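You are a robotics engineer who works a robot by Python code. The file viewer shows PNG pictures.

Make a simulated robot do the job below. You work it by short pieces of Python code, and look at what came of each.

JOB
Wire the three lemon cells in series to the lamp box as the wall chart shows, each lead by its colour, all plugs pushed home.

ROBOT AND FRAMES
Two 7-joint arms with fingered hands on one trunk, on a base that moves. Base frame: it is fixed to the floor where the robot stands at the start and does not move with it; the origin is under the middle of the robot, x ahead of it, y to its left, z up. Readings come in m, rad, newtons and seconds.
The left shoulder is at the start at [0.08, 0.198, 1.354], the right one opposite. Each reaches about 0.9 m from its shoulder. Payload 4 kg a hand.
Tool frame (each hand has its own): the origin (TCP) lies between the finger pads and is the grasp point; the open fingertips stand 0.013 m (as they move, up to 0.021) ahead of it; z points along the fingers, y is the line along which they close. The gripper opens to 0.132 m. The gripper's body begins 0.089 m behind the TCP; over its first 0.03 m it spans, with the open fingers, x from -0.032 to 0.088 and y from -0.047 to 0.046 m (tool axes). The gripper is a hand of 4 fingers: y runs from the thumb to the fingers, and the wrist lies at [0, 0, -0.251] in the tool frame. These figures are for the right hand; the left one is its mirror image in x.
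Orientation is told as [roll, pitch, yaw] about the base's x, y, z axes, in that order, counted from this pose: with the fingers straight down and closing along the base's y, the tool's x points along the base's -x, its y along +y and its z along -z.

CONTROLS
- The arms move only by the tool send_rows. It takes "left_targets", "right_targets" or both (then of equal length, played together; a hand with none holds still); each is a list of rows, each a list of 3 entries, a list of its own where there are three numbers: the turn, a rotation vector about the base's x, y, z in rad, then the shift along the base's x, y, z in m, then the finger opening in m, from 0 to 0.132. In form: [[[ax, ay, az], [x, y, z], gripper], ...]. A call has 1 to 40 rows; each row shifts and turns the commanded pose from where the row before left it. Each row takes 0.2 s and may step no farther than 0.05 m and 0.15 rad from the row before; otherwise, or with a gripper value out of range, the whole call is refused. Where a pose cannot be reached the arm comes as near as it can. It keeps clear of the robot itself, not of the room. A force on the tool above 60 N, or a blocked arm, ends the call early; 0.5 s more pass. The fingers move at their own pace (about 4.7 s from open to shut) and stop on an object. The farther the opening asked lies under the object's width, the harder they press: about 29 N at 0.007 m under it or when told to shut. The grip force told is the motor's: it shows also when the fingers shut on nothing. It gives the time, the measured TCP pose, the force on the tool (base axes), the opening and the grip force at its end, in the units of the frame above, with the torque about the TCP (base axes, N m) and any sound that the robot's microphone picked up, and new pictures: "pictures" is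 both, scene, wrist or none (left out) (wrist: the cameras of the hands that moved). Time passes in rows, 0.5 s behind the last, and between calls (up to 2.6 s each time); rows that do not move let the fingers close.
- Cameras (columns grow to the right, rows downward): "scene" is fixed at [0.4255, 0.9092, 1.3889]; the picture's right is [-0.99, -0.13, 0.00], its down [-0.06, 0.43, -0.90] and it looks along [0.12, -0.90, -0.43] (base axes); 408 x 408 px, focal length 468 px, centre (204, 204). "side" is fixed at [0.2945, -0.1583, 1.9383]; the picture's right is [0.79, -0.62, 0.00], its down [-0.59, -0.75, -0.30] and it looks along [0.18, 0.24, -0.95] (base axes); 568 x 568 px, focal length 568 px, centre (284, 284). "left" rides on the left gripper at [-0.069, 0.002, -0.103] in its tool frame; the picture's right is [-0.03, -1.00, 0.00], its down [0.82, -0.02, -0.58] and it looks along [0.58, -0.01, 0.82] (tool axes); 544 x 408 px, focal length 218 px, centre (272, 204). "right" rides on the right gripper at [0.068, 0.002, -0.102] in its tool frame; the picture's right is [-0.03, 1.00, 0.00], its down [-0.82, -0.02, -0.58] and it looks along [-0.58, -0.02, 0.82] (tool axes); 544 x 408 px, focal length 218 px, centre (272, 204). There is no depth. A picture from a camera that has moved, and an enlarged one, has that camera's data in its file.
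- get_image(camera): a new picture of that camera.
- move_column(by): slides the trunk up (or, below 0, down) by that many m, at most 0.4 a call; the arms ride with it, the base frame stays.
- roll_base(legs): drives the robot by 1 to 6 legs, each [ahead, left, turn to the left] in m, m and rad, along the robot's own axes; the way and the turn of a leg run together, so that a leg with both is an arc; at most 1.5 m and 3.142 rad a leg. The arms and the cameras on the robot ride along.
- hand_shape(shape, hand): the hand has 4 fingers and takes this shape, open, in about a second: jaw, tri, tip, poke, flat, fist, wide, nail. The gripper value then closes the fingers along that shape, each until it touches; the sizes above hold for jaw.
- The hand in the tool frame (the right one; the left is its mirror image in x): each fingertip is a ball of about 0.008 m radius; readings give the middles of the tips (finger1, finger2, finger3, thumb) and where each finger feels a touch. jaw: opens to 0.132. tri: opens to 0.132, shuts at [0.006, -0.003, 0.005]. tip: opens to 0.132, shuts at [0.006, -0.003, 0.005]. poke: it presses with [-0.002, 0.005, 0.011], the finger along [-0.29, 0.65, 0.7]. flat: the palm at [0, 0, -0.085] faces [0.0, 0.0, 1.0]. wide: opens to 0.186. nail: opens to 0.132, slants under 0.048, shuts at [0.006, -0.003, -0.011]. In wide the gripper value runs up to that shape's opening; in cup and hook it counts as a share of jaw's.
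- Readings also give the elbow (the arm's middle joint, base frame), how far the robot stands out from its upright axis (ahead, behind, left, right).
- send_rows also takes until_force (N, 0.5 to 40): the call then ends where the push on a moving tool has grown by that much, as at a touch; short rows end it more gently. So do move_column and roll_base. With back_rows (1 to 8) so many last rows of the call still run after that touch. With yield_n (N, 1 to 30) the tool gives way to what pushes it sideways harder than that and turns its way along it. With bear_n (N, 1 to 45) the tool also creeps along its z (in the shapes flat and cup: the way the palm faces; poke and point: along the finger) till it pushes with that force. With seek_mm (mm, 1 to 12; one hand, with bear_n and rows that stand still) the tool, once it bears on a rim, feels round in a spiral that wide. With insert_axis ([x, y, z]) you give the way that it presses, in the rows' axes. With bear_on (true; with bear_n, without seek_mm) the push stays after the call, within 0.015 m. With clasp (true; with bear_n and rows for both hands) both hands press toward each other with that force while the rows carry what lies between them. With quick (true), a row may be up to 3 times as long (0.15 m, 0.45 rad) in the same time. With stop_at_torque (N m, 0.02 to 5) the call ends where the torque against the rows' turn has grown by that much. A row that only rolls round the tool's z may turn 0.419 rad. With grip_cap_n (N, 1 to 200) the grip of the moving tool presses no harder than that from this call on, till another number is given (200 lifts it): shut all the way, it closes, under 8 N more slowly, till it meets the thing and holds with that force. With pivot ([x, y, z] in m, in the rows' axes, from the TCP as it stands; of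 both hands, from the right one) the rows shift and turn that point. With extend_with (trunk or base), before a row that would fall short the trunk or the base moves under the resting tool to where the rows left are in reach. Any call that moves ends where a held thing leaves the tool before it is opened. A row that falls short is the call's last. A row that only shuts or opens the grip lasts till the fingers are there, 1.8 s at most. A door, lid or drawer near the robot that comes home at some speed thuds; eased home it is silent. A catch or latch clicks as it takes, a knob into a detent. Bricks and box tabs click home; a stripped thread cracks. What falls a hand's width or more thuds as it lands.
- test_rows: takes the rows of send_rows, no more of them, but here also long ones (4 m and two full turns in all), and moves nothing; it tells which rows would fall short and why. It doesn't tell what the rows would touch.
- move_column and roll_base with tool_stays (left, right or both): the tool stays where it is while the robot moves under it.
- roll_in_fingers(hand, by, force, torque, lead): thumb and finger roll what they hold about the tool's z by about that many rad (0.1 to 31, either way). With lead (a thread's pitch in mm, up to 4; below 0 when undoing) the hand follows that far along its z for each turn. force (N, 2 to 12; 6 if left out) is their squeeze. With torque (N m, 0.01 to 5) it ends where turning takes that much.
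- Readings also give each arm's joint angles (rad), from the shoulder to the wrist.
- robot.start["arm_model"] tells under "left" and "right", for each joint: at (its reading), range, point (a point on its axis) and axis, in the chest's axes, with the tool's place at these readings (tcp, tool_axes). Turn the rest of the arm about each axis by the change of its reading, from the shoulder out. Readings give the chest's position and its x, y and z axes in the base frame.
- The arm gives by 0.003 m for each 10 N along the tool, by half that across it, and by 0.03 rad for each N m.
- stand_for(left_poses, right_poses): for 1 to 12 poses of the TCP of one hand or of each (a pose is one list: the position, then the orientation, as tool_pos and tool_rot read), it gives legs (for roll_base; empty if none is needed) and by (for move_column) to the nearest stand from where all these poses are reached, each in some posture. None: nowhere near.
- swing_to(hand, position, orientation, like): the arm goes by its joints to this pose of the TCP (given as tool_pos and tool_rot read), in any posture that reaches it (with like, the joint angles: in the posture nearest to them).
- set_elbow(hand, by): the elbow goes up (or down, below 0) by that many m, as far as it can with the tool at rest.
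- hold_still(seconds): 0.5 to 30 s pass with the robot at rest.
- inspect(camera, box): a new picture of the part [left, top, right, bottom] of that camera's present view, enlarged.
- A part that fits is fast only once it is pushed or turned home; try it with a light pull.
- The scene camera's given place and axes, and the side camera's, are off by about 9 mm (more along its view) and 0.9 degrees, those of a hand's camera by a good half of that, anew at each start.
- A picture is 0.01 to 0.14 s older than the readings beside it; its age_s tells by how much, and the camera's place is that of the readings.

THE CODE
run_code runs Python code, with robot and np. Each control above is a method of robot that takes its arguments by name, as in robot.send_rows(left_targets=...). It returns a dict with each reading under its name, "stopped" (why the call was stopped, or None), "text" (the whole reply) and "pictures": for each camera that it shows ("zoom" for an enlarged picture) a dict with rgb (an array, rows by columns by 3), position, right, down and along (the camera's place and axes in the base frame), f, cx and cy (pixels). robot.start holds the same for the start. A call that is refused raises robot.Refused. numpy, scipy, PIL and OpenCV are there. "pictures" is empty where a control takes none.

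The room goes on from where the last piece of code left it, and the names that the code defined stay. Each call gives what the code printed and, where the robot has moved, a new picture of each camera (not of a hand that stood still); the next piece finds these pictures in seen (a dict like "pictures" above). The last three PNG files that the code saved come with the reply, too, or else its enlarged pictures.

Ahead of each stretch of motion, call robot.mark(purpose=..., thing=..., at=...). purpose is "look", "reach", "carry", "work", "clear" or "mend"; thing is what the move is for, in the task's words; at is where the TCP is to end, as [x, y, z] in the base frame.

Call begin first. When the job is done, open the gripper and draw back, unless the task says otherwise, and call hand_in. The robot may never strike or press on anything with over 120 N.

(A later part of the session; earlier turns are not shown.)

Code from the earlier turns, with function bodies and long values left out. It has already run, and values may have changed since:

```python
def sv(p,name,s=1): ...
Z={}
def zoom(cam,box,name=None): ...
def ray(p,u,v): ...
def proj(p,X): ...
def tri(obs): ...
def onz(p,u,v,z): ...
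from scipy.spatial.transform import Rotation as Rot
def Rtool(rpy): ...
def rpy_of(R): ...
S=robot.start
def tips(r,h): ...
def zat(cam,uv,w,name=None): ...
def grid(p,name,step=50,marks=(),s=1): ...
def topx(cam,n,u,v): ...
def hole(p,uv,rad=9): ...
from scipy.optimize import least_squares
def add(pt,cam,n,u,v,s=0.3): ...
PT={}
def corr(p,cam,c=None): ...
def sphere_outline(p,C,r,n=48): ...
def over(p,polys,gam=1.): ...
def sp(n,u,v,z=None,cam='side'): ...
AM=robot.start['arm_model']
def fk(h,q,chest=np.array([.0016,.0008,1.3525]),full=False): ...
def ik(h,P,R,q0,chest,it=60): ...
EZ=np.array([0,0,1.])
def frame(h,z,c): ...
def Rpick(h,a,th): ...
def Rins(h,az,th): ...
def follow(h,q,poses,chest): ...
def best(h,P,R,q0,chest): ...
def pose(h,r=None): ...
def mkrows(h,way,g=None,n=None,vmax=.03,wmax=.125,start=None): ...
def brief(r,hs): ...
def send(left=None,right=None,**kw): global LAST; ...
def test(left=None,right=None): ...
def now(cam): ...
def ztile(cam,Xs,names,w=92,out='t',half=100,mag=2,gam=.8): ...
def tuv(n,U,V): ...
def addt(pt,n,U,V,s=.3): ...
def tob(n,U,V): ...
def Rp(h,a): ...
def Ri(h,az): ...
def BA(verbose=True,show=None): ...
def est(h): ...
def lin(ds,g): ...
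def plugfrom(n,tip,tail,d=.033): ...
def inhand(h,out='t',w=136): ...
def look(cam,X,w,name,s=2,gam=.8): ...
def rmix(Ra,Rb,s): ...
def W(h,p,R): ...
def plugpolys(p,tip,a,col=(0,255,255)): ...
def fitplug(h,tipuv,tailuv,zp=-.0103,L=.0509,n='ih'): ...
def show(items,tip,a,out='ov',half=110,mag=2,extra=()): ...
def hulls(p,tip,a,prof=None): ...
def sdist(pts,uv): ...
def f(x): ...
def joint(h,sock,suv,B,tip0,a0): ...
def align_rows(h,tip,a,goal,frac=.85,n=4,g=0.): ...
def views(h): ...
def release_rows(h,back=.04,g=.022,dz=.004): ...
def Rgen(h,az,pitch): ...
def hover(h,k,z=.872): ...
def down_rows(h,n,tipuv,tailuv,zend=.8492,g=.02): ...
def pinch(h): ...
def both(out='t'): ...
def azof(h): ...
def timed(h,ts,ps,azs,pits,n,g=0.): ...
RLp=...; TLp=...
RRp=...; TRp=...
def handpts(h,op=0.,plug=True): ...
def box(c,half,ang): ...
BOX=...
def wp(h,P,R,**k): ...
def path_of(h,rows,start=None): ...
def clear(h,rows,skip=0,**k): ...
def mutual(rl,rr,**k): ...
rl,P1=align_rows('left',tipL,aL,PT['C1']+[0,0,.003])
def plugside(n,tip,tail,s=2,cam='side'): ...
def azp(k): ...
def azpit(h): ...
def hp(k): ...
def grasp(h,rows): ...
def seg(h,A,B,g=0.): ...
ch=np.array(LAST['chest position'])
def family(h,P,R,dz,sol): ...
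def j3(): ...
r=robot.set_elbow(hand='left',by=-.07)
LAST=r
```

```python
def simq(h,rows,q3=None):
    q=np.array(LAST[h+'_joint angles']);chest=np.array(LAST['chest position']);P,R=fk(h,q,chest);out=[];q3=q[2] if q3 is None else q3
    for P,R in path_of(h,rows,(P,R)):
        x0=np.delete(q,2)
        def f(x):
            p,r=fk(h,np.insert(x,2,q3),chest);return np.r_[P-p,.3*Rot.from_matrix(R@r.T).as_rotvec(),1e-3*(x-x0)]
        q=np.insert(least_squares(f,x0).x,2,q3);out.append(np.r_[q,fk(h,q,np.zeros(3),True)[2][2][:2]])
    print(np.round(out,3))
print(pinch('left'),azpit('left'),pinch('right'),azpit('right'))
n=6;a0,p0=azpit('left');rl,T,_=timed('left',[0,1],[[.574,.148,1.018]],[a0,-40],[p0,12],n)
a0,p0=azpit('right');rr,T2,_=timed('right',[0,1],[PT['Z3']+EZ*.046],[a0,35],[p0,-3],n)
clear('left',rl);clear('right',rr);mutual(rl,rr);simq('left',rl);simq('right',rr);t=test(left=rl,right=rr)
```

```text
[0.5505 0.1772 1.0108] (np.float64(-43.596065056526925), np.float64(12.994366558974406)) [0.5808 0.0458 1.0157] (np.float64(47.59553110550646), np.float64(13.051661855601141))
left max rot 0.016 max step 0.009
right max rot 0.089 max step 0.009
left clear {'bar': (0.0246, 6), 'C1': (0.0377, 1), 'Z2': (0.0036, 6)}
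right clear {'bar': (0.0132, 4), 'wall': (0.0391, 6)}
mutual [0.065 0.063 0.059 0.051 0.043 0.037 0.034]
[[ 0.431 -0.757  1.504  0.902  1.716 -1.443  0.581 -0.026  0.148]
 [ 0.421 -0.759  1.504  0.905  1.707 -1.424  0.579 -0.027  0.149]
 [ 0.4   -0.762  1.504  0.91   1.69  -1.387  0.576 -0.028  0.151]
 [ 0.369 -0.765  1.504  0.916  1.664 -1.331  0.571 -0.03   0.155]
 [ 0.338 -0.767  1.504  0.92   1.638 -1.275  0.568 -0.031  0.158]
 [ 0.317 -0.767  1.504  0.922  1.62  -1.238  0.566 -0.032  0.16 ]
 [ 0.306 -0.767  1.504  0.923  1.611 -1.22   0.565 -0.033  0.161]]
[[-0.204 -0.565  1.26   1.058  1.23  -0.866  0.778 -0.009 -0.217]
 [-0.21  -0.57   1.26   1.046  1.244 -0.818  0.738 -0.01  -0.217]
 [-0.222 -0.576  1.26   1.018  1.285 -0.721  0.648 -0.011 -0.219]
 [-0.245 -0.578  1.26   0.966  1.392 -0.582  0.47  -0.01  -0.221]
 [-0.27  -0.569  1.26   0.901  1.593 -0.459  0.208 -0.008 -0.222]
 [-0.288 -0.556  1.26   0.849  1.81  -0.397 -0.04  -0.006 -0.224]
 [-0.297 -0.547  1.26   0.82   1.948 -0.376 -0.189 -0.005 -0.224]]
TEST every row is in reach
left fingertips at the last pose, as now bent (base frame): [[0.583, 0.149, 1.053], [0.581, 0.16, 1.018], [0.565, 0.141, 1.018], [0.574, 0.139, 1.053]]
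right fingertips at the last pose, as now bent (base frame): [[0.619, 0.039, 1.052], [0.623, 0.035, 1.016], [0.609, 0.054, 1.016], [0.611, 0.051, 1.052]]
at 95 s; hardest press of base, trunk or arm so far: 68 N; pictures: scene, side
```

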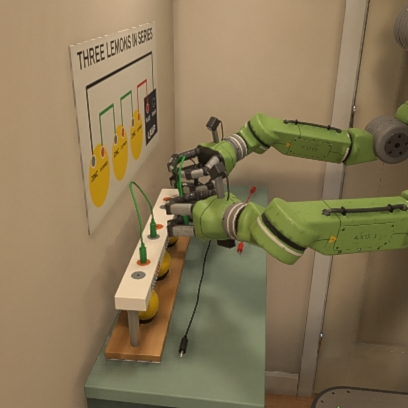

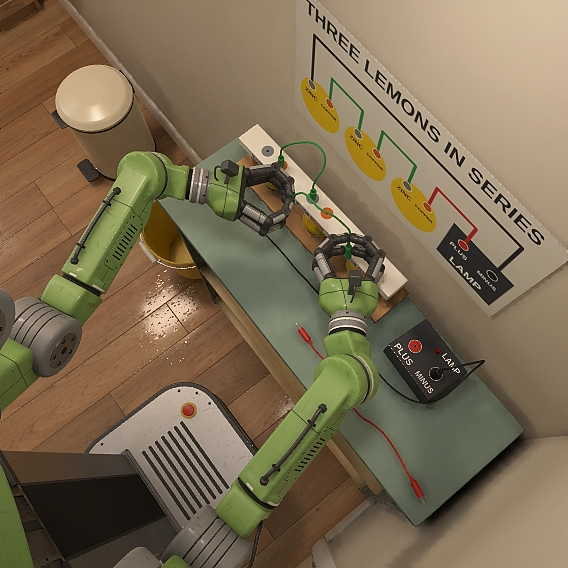

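```python
n=7;a0,p0=azpit('left');rl,T,_=timed('left',[0,1],[[.569,.143,1.016]],[a0,-42],[p0,13],n)
a0,p0=azpit('right');rr,T2,_=timed('right',[0,1],[PT['Z3']+EZ*.046],[a0,35],[p0,-2],n)
ok=min(clear('left',rl),clear('right',rr),mutual(rl,rr))>.007
if ok and 'every row' in test(left=rl,right=rr):
    robot.mark(purpose='carry',thing="second green lead's right plug to lemon 3's ZINC",at=T2[-1].round(3).tolist())
    r=send(left=rl,right=rr);j3()
```

```text
left max rot 0.006 max step 0.008
right max rot 0.069 max step 0.007
left clear {'bar': (0.0277, 7), 'C1': (0.0379, 0), 'Z2': (0.0079, 7)}
right clear {'bar': (0.0132, 5), 'wall': (0.0391, 7)}
mutual [0.065 0.063 0.059 0.053 0.045 0.037 0.032 0.029]
TEST every row is in reach
left fingertips at the last pose, as now bent (base frame): [[0.579, 0.144, 1.051], [0.576, 0.154, 1.016], [0.56, 0.136, 1.016], [0.57, 0.133, 1.051]]
right fingertips at the last pose, as now bent (base frame): [[0.619, 0.04, 1.052], [0.623, 0.035, 1.016], [0.609, 0.054, 1.016], [0.611, 0.051, 1.052]]
t 96.1 stopped: stopped in row 2 (left hand): the arm was blocked (hand on something outside); the commanded pose is now the measured one
left pos [0.5617, 0.1679, 1.0264] rot [0.007, -1.342, -0.764] F [0.5, -1.0, 0.2] T [0.0, -0.01, 0.04] open 0.0031 grip 5.3 
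  tips [[-0.0182, 0.0066, -0.0098], [0.0184, 0.0124, -0.0117], [0.018, -0.0115, -0.0117], [-0.0179, -0.0084, -0.0103]] 
  q [0.431, -0.757, 1.503, 0.902, 1.714, -1.445, 0.583]
right pos [0.5917, 0.0553, 1.0315] rot [-0.01, 1.349, -2.324] F [0.3, 0.5, -0.6] T [0.0, 0.04, 0.0] open 0.0013 grip 4.8 
  tips [[0.0186, 0.0056, -0.0096], [-0.018, 0.0121, -0.0112], [-0.0186, -0.0124, -0.0111], [0.0185, -0.0084, -0.0098]] 
  q [-0.208, -0.565, 1.257, 1.058, 1.23, -0.855, 0.775]
  > left_touch: [-, [0.0186, 0.0059, -0.0111], [0.0183, -0.0064, -0.0111], -]
  > right_touch: [-, [-0.0189, 0.006, -0.0094], [-0.0183, -0.0054, -0.0095], -]
  > left joints allow a turn about the tool's z of: [3.84, 0.0]
  > right joints allow a turn about the tool's z of: [2.443, -4.014]
  > hardest press of base, trunk or arm so far: 68 N
  > stops so far: 2
  > stopped in row 2 (left hand): the arm was blocked (hand on something outside); the commanded pose is now the measured one
left j3 [-0.0262  0.1484 -0.1218] elbow [0.1044, 0.2104, 1.0974]
right j3 [-0.0093 -0.217  -0.1419] elbow [0.1247, -0.1892, 1.0672]
chest [0.0005, 0.0008, 1.3186] [-0.726, 0.114]
at 96 s; hardest press of base, trunk or arm so far: 68 N; pictures: scene, side
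```

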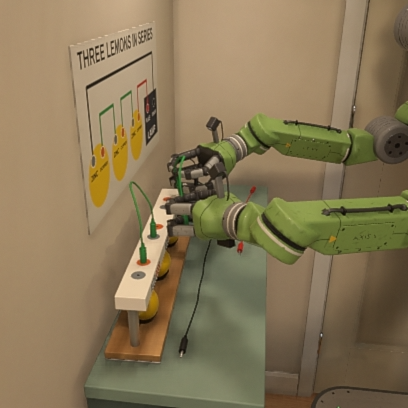

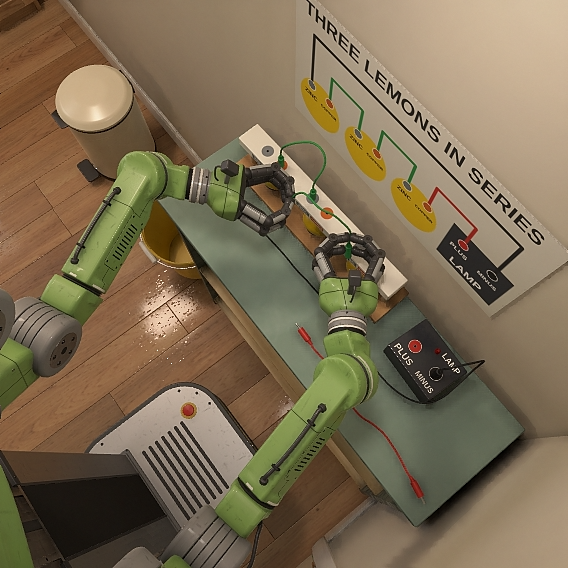

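```python
def jac(h,q):
    p,r,pts,axs=fk(h,q,np.zeros(3),True);return p,r,np.vstack([np.cross(axs,p-pts).T,axs.T])
def rim(h,q,hl=.055,rad=.05):
    _,_,pts,axs=fk(h,q,np.zeros(3),True);s=1 if h=='left' else -1;ax=axs[2]*np.sign(axs[2][1])*s;rd=np.cross(ax,EZ)*s
    return (pts[2]-ax*hl-rd*rad)[:2]
def simmin(h,rows,q=None,pr=True,lam=1e-4):
    q=np.array(LAST[h+'_joint angles'] if q is None else q,float);P,R=fk(h,q,np.zeros(3));out=[np.r_[q,rim(h,q)]]
    for rv,d,g in rows:
        m=int(max(2,np.linalg.norm(rv)/.03,np.linalg.norm(d)/.008))
        for k in range(m):
            P=P+np.array(d)/m;R=Rot.from_rotvec(np.array(rv)/m).as_matrix()@R
            for _ in range(3):
                p,r,J=jac(h,q);e=np.r_[P-p,Rot.from_matrix(R@r.T).as_rotvec()];q=q+J.T@np.linalg.solve(J@J.T+lam*np.eye(6),e)
        out.append(np.r_[q,rim(h,q)])
    out=np.array(out)
    if pr: print(np.round(out[::pr] if pr is not True else out,3))
    return out
def rowsof(T,Rs): return [[Rot.from_matrix(Rs[i+1]@Rs[i].T).as_rotvec(),T[i+1]-T[i],0] for i in range(len(T)-1)]
print(simmin('left',rowsof(TLp,RLp),[0.344,-0.293,1.171,1.009,0.918,-2.405,0.459],0)[-1],'real [0.534,-0.552,1.414,0.731,1.943,-1.244,0.356]')
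print(simmin('right',rowsof(TRp,RRp),[-0.724,0.003,1.276,0.415,0.717,-2.094,1.562],0)[-1],'real [-0.613,-0.353,1.304,0.648,0.368,0.009,1.196]')
print('rim now',rim('left',LAST['left_joint angles']),'free earlier',rim('left',[0.637,-0.621,1.405,0.771,1.974,-1.37,0.393]),rim('right',[-0.028,-0.618,1.522,0.939,1.646,2.339,-0.962]),rim('right',S['right_joint angles']))
p=zoom('side',[0,380,188,568]);q=dict(p);q['rgb']=(255*(p['rgb']/255.)**.6).astype(np.uint8);grid(q,'col',s=2);Z['col']=p
q=dict(S['pictures']['left']);q['rgb']=(255*(q['rgb']/255.)**.7).astype(np.uint8);grid(q,'l0',s=2)
```

```text
[ 0.533  -0.5764  1.4812  0.6646  1.9517 -1.2365  0.3249 -0.0154  0.0773] real [0.534,-0.552,1.414,0.731,1.943,-1.244,0.356]
[-0.6137 -0.3513  1.3328  0.6004  0.2146  0.0286  1.3447 -0.0411 -0.2154] real [-0.613,-0.353,1.304,0.648,0.368,0.009,1.196]
rim now [-0.0487  0.0775] free earlier [-0.0075  0.0645] [-0.0701 -0.1476] [-0.1042 -0.1858]
at 96 s; hardest press of base, trunk or arm so far: 68 N; pictures: col.png, l0.png
```

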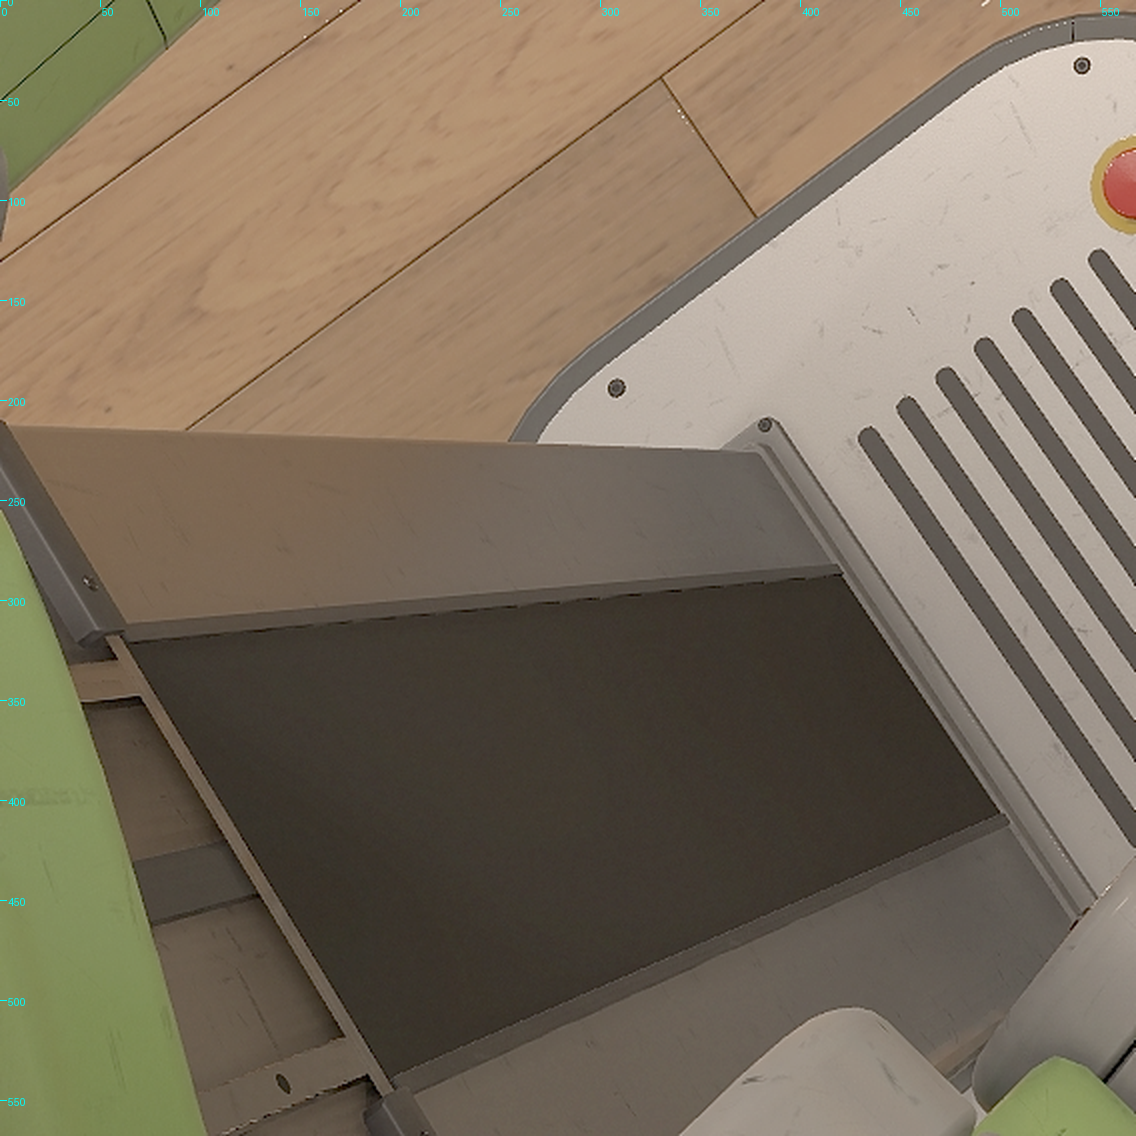

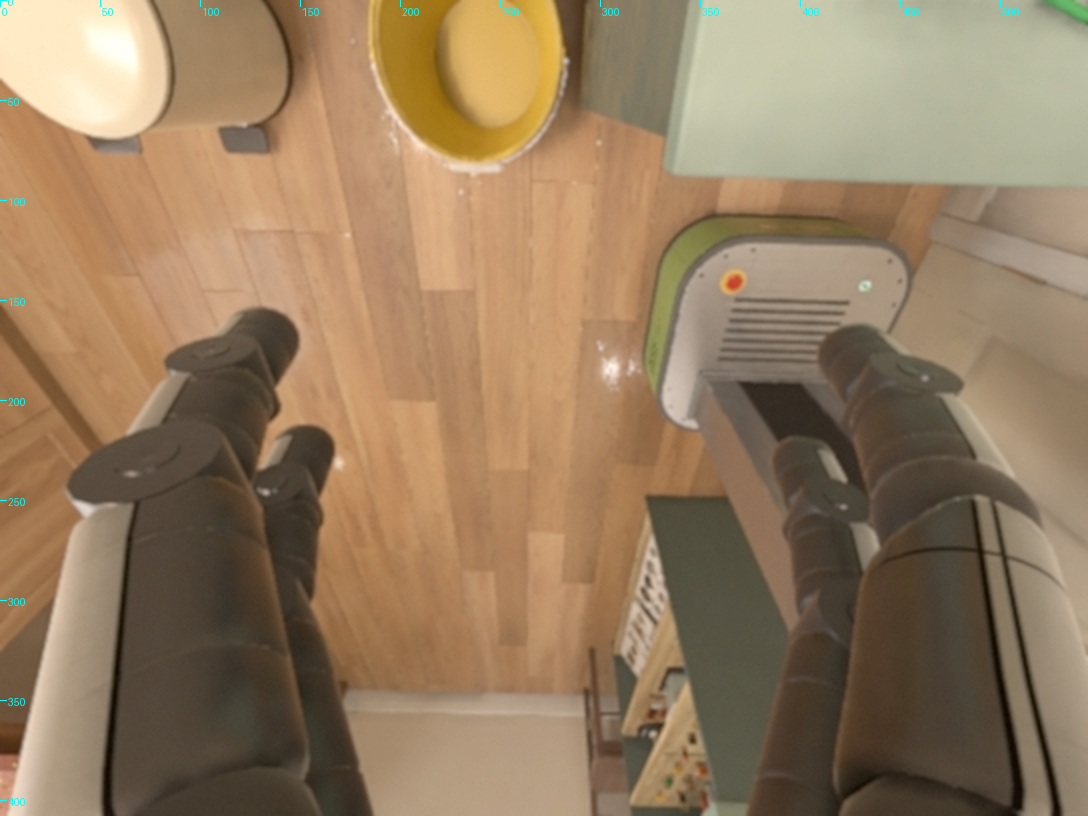

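```python
print(tri([(corr(Z['col'],'side'),381,226),(corr(S['pictures']['left'],'left'),356,191)]))
n=6;a0,p0=azpit('left');rl,T,_=timed('left',[0,1],[[.562,.168,1.014]],[a0,-52],[p0,19],n)
clear('left',rl);o=simmin('left',rl);t=test(left=rl)
```

```text
(array([-0.0552,  0.1265,  0.2936]), [0.003450995635538061, 0.0034509956355380806])
left max rot 0.046 max step 0.004
left clear {'bar': (0.0332, 6), 'C1': (0.0309, 6), 'Z2': (0.0124, 6)}
[[ 0.431 -0.757  1.503  0.902  1.714 -1.445  0.583 -0.049  0.078]
 [ 0.429 -0.743  1.505  0.89   1.711 -1.462  0.594 -0.047  0.079]
 [ 0.425 -0.713  1.509  0.866  1.707 -1.494  0.616 -0.044  0.081]
 [ 0.418 -0.667  1.513  0.83   1.701 -1.543  0.647 -0.04   0.084]
 [ 0.41  -0.619  1.515  0.793  1.697 -1.591  0.675 -0.035  0.087]
 [ 0.404 -0.586  1.515  0.768  1.695 -1.622  0.692 -0.031  0.09 ]
 [ 0.401 -0.57   1.514  0.755  1.694 -1.638  0.701 -0.029  0.091]]
TEST every row is in reach
left fingertips at the last pose, as now bent (base frame): [[0.574, 0.164, 1.048], [0.571, 0.177, 1.014], [0.552, 0.163, 1.014], [0.563, 0.155, 1.048]]
at 96 s; hardest press of base, trunk or arm so far: 68 N; pictures: scene, side
```

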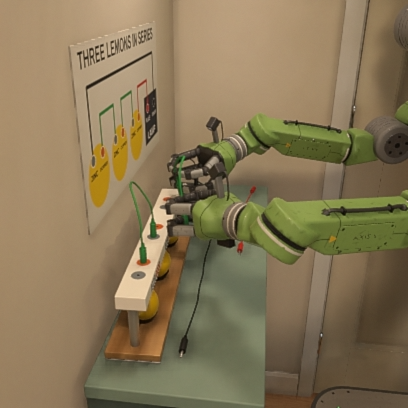

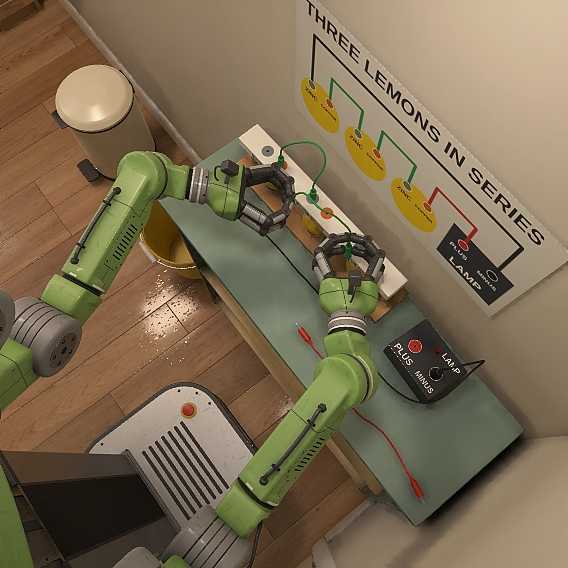

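```python
robot.mark(purpose='mend',thing="left upper arm off the robot's column, holding the second green lead",at=T[-1].round(3).tolist())
r=send(left=rl);j3();print(rim('left',LAST['left_joint angles']))
```

```text
t 97.8 stopped: None
left pos [0.5721, 0.1558, 1.0266] rot [0.001, -1.239, -0.91] F [-0.6, -0.6, -0.3] T [-0.02, -0.02, -0.01] open 0.0031 grip 5.0 
  tips [[-0.0182, 0.0066, -0.0098], [0.0184, 0.0124, -0.0117], [0.018, -0.0115, -0.0117], [-0.0179, -0.0084, -0.0103]] 
  q [0.401, -0.562, 1.487, 0.796, 1.693, -1.649, 0.724]
  > left_touch: [-, [0.0184, 0.0054, -0.0109], [0.019, -0.0056, -0.0113], -]
  > right_touch: [-, [-0.0186, 0.0067, -0.0096], [-0.0178, -0.0053, -0.01], -]
  > left joints allow a turn about the tool's z of: [4.014, -2.269]
  > hardest press of base, trunk or arm so far: 68 N
  > stops so far: 2
left j3 [-0.0038  0.1617 -0.1418] elbow [0.1405, 0.2233, 1.0996]
right j3 [-0.0112 -0.2174 -0.1406] elbow [0.1232, -0.1882, 1.0689]
chest [0.0026, -0.0002, 1.3143] [-0.726, 0.114]
[-0.0284  0.0915]
at 98 s; hardest press of base, trunk or arm so far: 68 N; pictures: scene, left, side
```

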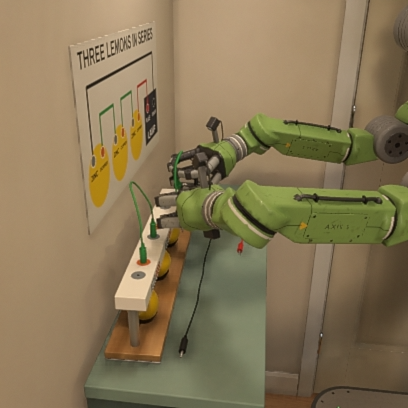

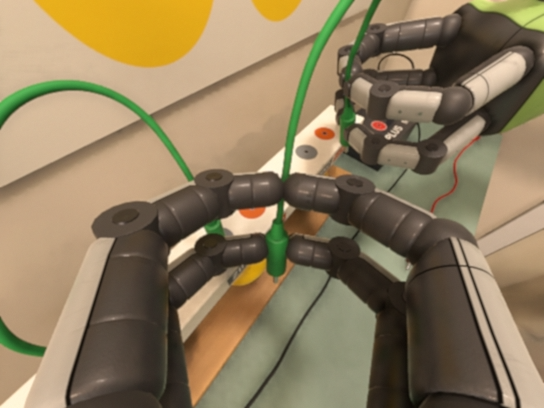

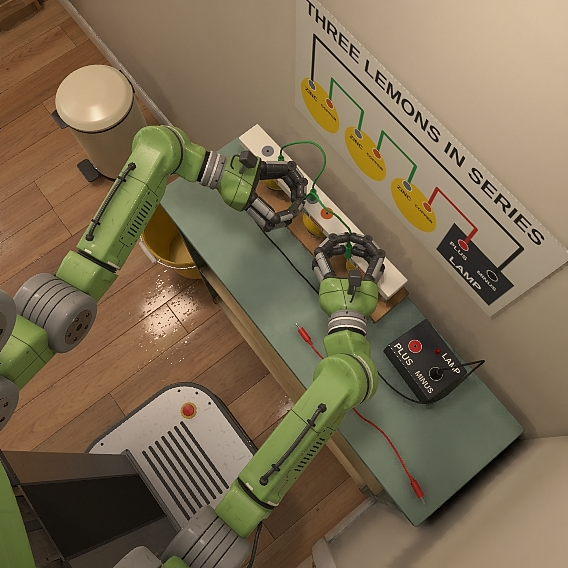

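```python
def rimok(h,rows,q=None):
    o=simmin(h,rows,q,0);d=np.hypot(np.maximum(o[:,7]+.049,0),np.maximum(np.abs(o[:,8])-.132,0));print(h,'column clearance %.3f'%d.min(),'end q',o[-1,:7].round(2));return d.min()
n=6;a0,p0=azpit('right');rr,T2,_=timed('right',[0,1],[PT['Z3']+EZ*.046],[a0,36],[p0,-2],n)
if min(clear('right',rr),mutual(lin([[0,0,0]]*n,0),rr),rimok('right',rr))>.01 and 'every row' in test(right=rr):
    robot.mark(purpose='carry',thing="second green lead's right plug to lemon 3's ZINC",at=T2[-1].round(3).tolist())
    r=send(right=rr);views('right')
```

```text
right max rot 0.081 max step 0.008
right clear {'bar': (0.0132, 6), 'wall': (0.0386, 6)}
mutual [0.056 0.057 0.058 0.059 0.059 0.058 0.058]
right column clearance 0.042 end q [-0.29 -0.4   0.91  1.16  1.5  -0.4   0.29]
TEST every row is in reach
right fingertips at the last pose, as now bent (base frame): [[0.619, 0.041, 1.051], [0.623, 0.036, 1.015], [0.609, 0.056, 1.015], [0.611, 0.052, 1.051]]
t 99.5 stopped: None
right pos [0.6243, 0.0517, 1.0324] rot [-3.134, 1.535, 0.638] F [0.2, -0.6, 0.3] T [0.02, 0.01, -0.03] open 0.0013 grip 5.0 
  tips [[0.0186, 0.0056, -0.0096], [-0.018, 0.0121, -0.0112], [-0.0186, -0.0124, -0.0111], [0.0185, -0.0084, -0.0098]] 
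  q [-0.288, -0.405, 0.913, 1.162, 1.501, -0.403, 0.297]
  > left_touch: [-, [0.0185, 0.0061, -0.0107], [0.0194, -0.006, -0.0117], -]
  > right_touch: [-, [-0.0194, 0.0061, -0.0098], [-0.018, -0.0055, -0.0099], -]
  > right joints allow a turn about the tool's z of: [3.491, -3.665]
  > hardest press of base, trunk or arm so far: 68 N
  > stops so far: 2
at 99 s; hardest press of base, trunk or arm so far: 68 N; pictures: scene, right, side, t.png, h1.png, h2.png
```

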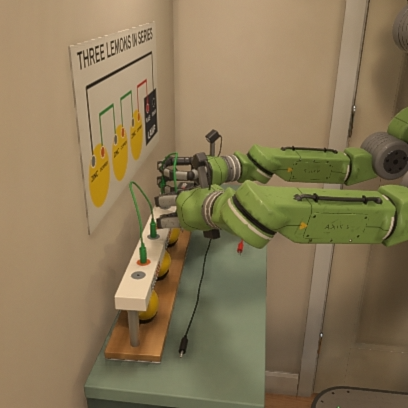

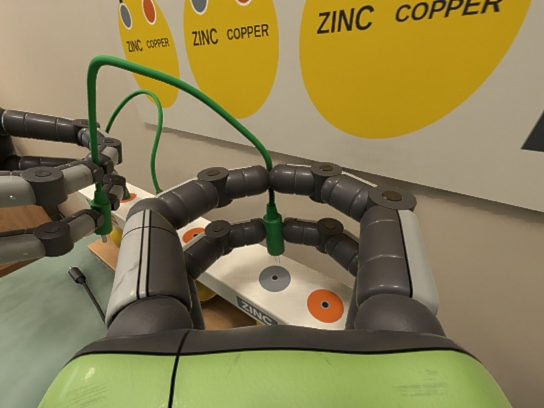

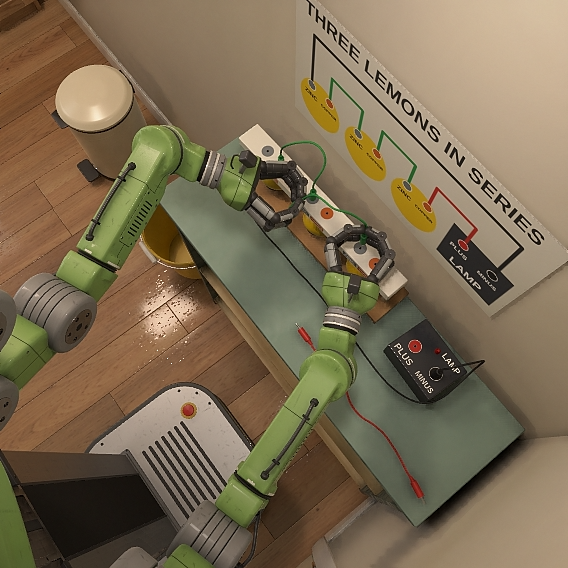

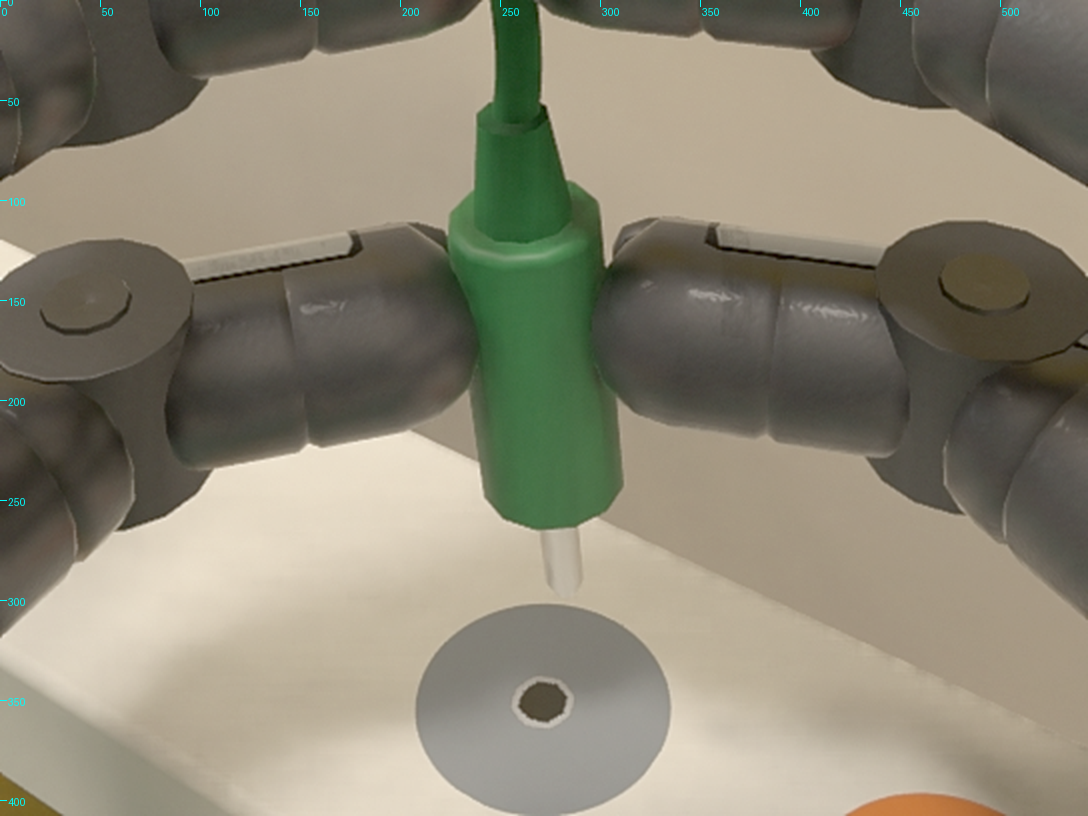

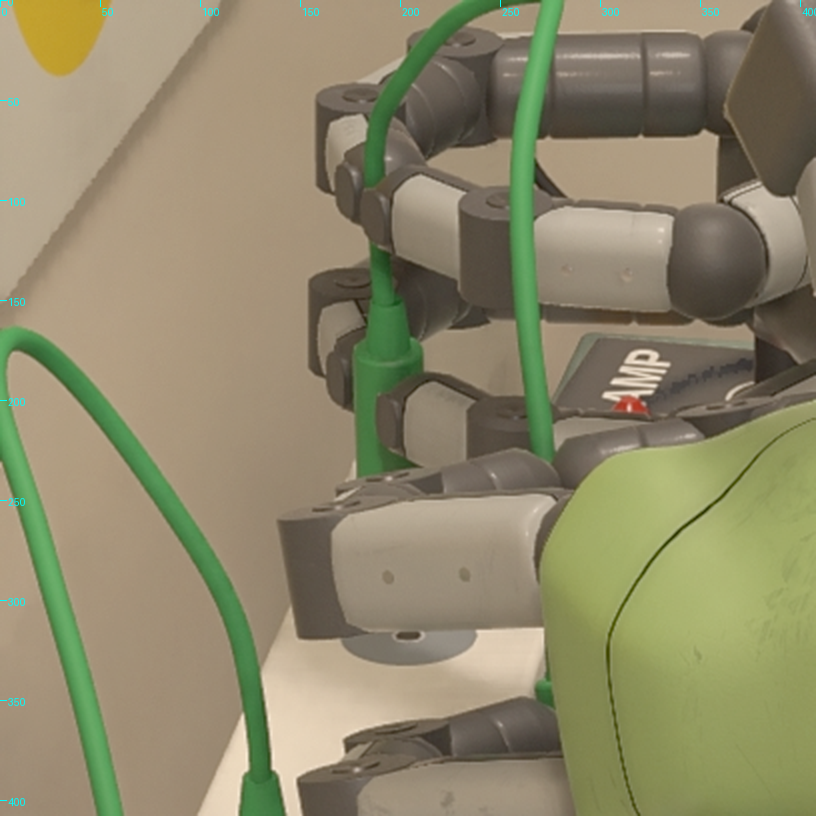

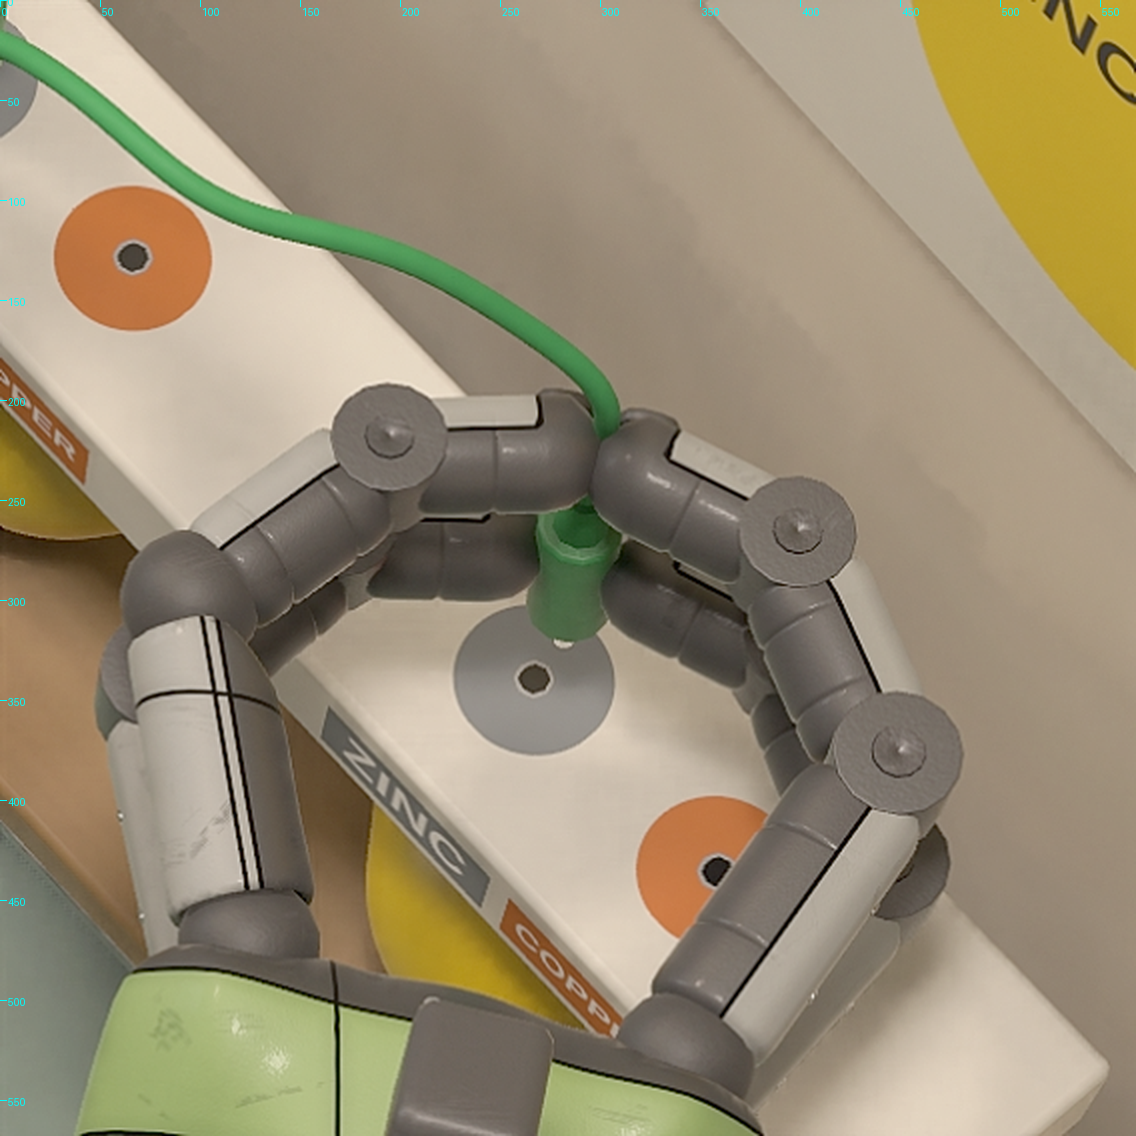

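```python
tip,a=fitplug('right',(282.5,297),(256,57),L=.0504,zp=-.009)
B=[('ih',0,565,598),('ih',0,542,545),('ih',0,580,545),('ih',1,449,228),('ih',1,602,222),('ih',1,481,482),('ih',1,623,472),('ih',1,555,530),('ih',1,460,200),('ih',1,588,189),('ih',2,476,118),('ih',2,548,112),('ih',2,474,190),('ih',2,567,185),
('h1',1,354,350),('h1',1,423,350),('h1',1,357,465),('h1',2,371,303),('h1',2,403,301),('h2',1,537,528),('h2',1,621,540),('h2',1,527,602),('h2',1,565,642),('h2',1,601,622),('h2',0,562,649)]
tip,a=joint('right','Z3',(543,702),B,tip,a)
def enter(h,sock,tip,a,thing,frac=.85):
    global P1
    rows,P1=align_rows(h,tip,a,PT[sock]+[0,0,.003],frac)
    full=rows+lin([[0,0,-.018]],0.)
    if clear(h,full,plug=False)<.003 or rimok(h,full)<.01 or 'every row' not in test(**{h:full}): print('NOT SENT');return
    robot.mark(purpose='work',thing=thing,at=(P1-EZ*.0165).round(3).tolist())
    r=send(**{h:rows+lin([[0,0,-.0015]]*6,0.)},until_force=4);print('sunk',est(h)[0]-P1);inhand(h)
enter('right','Z3',tip,a,"green plug into lemon 3's ZINC")
```

```text
tool tip [-0.051   0.0024 -0.0117] tail [-0.0009 -0.0008 -0.0076] axis [-0.9946  0.064  -0.0812] | world tip [0.6165 0.0458 0.9821] axis [ 0.0008 -0.0783 -0.9969]
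res [ 0.1 -0.5  0.4 -1.8 -0.5  0.4 -0.3  0.6  0.3  0.8 -0.4 -1.   0.5  0.3  0.  -0.2 -0.2 -0.4  0.1 -0.4 -0.8 -0.9 -0.4 -2.6  0.6  1.2 -0.   1.6 -0.4  0.6  0.2]
to socket [-0.0023  0.001  -0.0139] +- [0.0002 0.0002 0.0003] axis [ 0.0135 -0.0693 -0.9975] +- [0.0048 0.0043] off [ 0.002  -0.0005  0.0007] tool tip [-0.0503  0.0025 -0.0118] axis [-0.9958  0.0642 -0.0657]
right clear {'bar': (0.0007, 5), 'wall': (0.0389, 0)}
NOT SENT
at 99 s; hardest press of base, trunk or arm so far: 68 N; pictures: none, as the robot has not moved
```

```python
def align_rows(h,tip,a,goal,frac=.85,n=4,g=0.,yaw=0.):
    P,R=est(h);rv=np.cross(a,-EZ);u=R[:,2].copy();u[2]=0;u/=np.linalg.norm(u)
    fr,fp=frac if isinstance(frac,tuple) else (frac,frac)
    roll=(rv@u)*u;rv=roll*fr+(rv-roll)*fp
    Q=Rot.from_euler('z',np.radians(yaw)).as_matrix()@Rot.from_rotvec(rv).as_matrix();P1=goal+Q@(P-tip)
    return mkrows(h,[(P1,Q@R)],g=g,n=n,start=(P,R)),P1
for fr,yaw in[((.85,.85),0),((.85,.4),0),((.7,.6),-7),((.85,.7),-10)]:
    rows,P1=align_rows('right',tip,a,PT['Z3']+[0,0,.003],fr,yaw=yaw);full=rows+lin([[0,0,-.018]],0.)
    P,R=path_of('right',full)[-1];X,rad=wp('right',P,R,plug=False);c,hf,Q=BOX['bar'];d=np.linalg.norm(np.maximum(np.abs((X-c)@Q)-hf,0),axis=1)-rad
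    i=np.argsort(d)[:2];print(fr,yaw,d[i],handpts('right',plug=False)[i].tolist());rimok('right',full);mutual(lin([[0,0,0]]*5,0),full)
```

```text
(0.85, 0.85) 0 [0.0007 0.0009] [[-0.018, 0.046, -0.0565, 0.0098], [-0.018, 0.04, -0.067, 0.0098]]
right column clearance 0.045 end q [-0.29 -0.31  0.7   1.23  1.72 -0.4   0.12]
mutual [0.058 0.058 0.059 0.06  0.061 0.065]
(0.85, 0.4) 0 [0.0013 0.0015] [[-0.018, 0.046, -0.0565, 0.0098], [-0.018, 0.052, -0.046, 0.0098]]
right column clearance 0.045 end q [-0.29 -0.33  0.73  1.21  1.68 -0.4   0.16]
mutual [0.058 0.058 0.059 0.06  0.061 0.064]
(0.7, 0.6) -7 [0.0014 0.0017] [[-0.018, 0.046, -0.0565, 0.0098], [-0.018, 0.052, -0.046, 0.0098]]
right column clearance 0.047 end q [-0.37 -0.32  0.67  1.28  1.56 -0.16  0.15]
mutual [0.058 0.057 0.055 0.054 0.054 0.058]
(0.85, 0.7) -10 [0.0011 0.0011] [[-0.018, 0.046, -0.0565, 0.0098], [-0.018, 0.052, -0.046, 0.0098]]
right column clearance 0.047 end q [-0.41 -0.32  0.66  1.29  1.47 -0.06  0.19]
mutual [0.058 0.057 0.054 0.052 0.052 0.056]
at 99 s; hardest press of base, trunk or arm so far: 68 N; pictures: none, as the robot has not moved
```

```python
def enter(h,sock,tip,a,thing,frac=.85,minc=.002):
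    global P1,SH
    rows,P1=align_rows(h,tip,a,PT[sock]+[0,0,.003],frac)
    full=rows+lin([[0,0,-.0175]],0.)
    a1=path_of(h,rows)[-1][1]@pose(h)[1].T@a;SH=np.r_[a1[:2]*.02,0];print('residual tilt',a1)
    if clear(h,full,plug=False)<minc or rimok(h,full)<.01 or 'every row' not in test(**{h:full}): print('NOT SENT');return
    robot.mark(purpose='work',thing=thing,at=(P1-EZ*.0165).round(3).tolist())
    r=send(**{h:rows+lin([[0,0,-.0015]]*6,0.)},until_force=4);print('sunk',est(h)[0]-P1);inhand(h)
enter('right','Z3',tip,a,"green plug into lemon 3's ZINC",(.5,.4))
```

```text
residual tilt [ 0.0043 -0.0365 -0.9993]
right clear {'bar': (0.0028, 5), 'wall': (0.0389, 0)}
right column clearance 0.045 end q [-0.29 -0.32  0.73  1.21  1.67 -0.39  0.14]
TEST every row is in reach
right fingertips at the last pose, as now bent (base frame): [[0.617, 0.04, 1.023], [0.621, 0.036, 0.986], [0.607, 0.056, 0.987], [0.609, 0.051, 1.023]]
t 101.8 stopped: None
right pos [0.6218, 0.0529, 1.014] rot [-2.614, 1.518, 1.156] F [0.3, -0.8, 2.3] T [-0.01, 0.04, 0.02] open 0.0013 grip 5.0 
  tips [[0.0186, 0.0056, -0.0096], [-0.018, 0.0121, -0.0112], [-0.0186, -0.0124, -0.0111], [0.0185, -0.0084, -0.0098]] 
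  q [-0.291, -0.344, 0.778, 1.204, 1.623, -0.393, 0.192]
  > left_touch: [-, [0.0178, 0.0053, -0.0114], [0.0186, -0.0056, -0.0108], -]
  > right_touch: [-, [-0.0185, 0.0056, -0.0099], [-0.0181, -0.0059, -0.0106], -]
  > right joints allow a turn about the tool's z of: [3.665, -3.491]
  > hardest press of base, trunk or arm so far: 68 N
  > stops so far: 2
sunk [ 0.0002  0.0004 -0.008 ]
at 102 s; hardest press of base, trunk or arm so far: 68 N; pictures: scene, right, side, t.png
```

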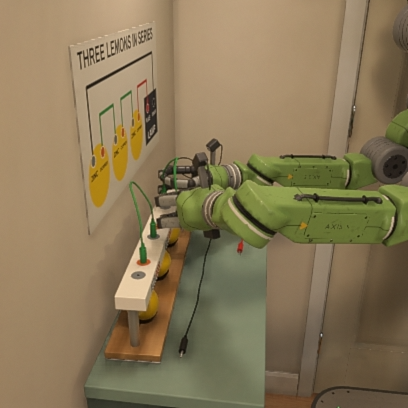

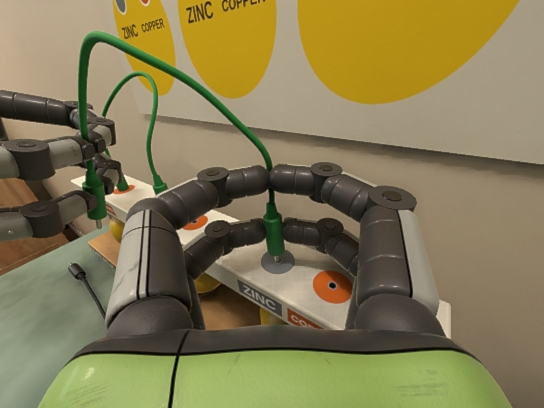

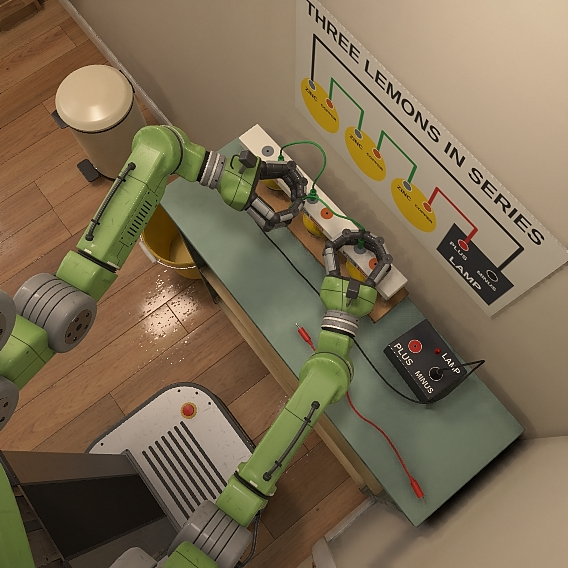

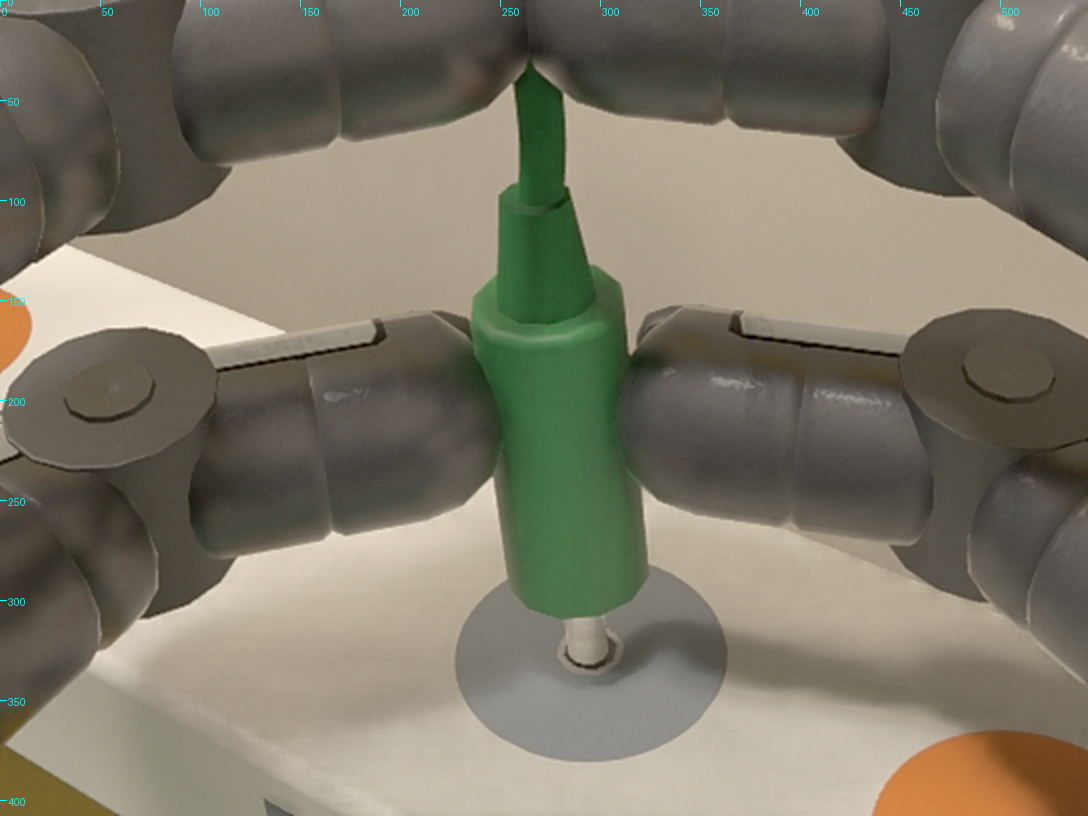

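```python
def home(h,pull=.006):
    r=send(**{h:lin([[0,0,0]]+[SH/8+[0,0,-.0015]]*8,0.)},until_force=10,grip_cap_n=14)
    z0=est(h)[0];print('sunk',z0-P1)
    if 'snap' in r['text']:
        r=send(**{h:lin([[0,0,pull/3]]*3+[[0,0,0]]*3,0.)});print('rose',est(h)[0]-z0)
    inhand(h)
home('right')
```

```text
t 104.1 stopped: None
right pos [0.6242, 0.0507, 1.0055] rot [-2.654, 1.513, 1.118] F [-0.3, -0.5, 8.1] T [-0.03, 0.02, 0.02] open 0.001 grip 13.7 
  tips [[0.0186, 0.0056, -0.0096], [-0.0181, 0.0108, -0.0122], [-0.0175, -0.0106, -0.0119], [0.0185, -0.0084, -0.0098]] 
  q [-0.288, -0.312, 0.716, 1.218, 1.679, -0.394, 0.136]
  > left_touch: [-, [0.0179, 0.006, -0.0108], [0.019, -0.0058, -0.011], -]
  > right_touch: [-, [-0.0188, 0.0063, -0.0113], [-0.0186, -0.0054, -0.0114], -]
  > right joints allow a turn about the tool's z of: [3.665, -3.316]
  > heard: snap
  > hardest press of base, trunk or arm so far: 68 N
  > stops so far: 2
sunk [ 0.0012 -0.0001 -0.0166]
t 105.5 stopped: None
right pos [0.6241, 0.0502, 1.0059] rot [-2.583, 1.517, 1.189] F [0.2, 0.4, -2.8] T [0.05, -0.04, 0.02] open 0.001 grip 14.2 
  tips [[0.0186, 0.0056, -0.0096], [-0.0181, 0.0108, -0.0122], [-0.0175, -0.0106, -0.0119], [0.0185, -0.0084, -0.0098]] 
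  q [-0.286, -0.328, 0.737, 1.216, 1.658, -0.396, 0.159]
  > left_mean force: [0.02, -0.15, -0.06]
  > left_touch: [-, [0.0182, 0.006, -0.0114], [0.019, -0.0057, -0.0105], -]
  > right_mean force: [0.75, 0.82, -1.1]
  > right_touch: [-, [-0.0181, 0.006, -0.0104], [-0.0178, -0.0057, -0.0109], -]
  > right joints allow a turn about the tool's z of: [3.665, -3.491]
  > hardest press of base, trunk or arm so far: 68 N
  > stops so far: 2
rose [ 0.0002 -0.0015  0.0005]
at 106 s; hardest press of base, trunk or arm so far: 68 N; pictures: scene, right, side, t.png
```

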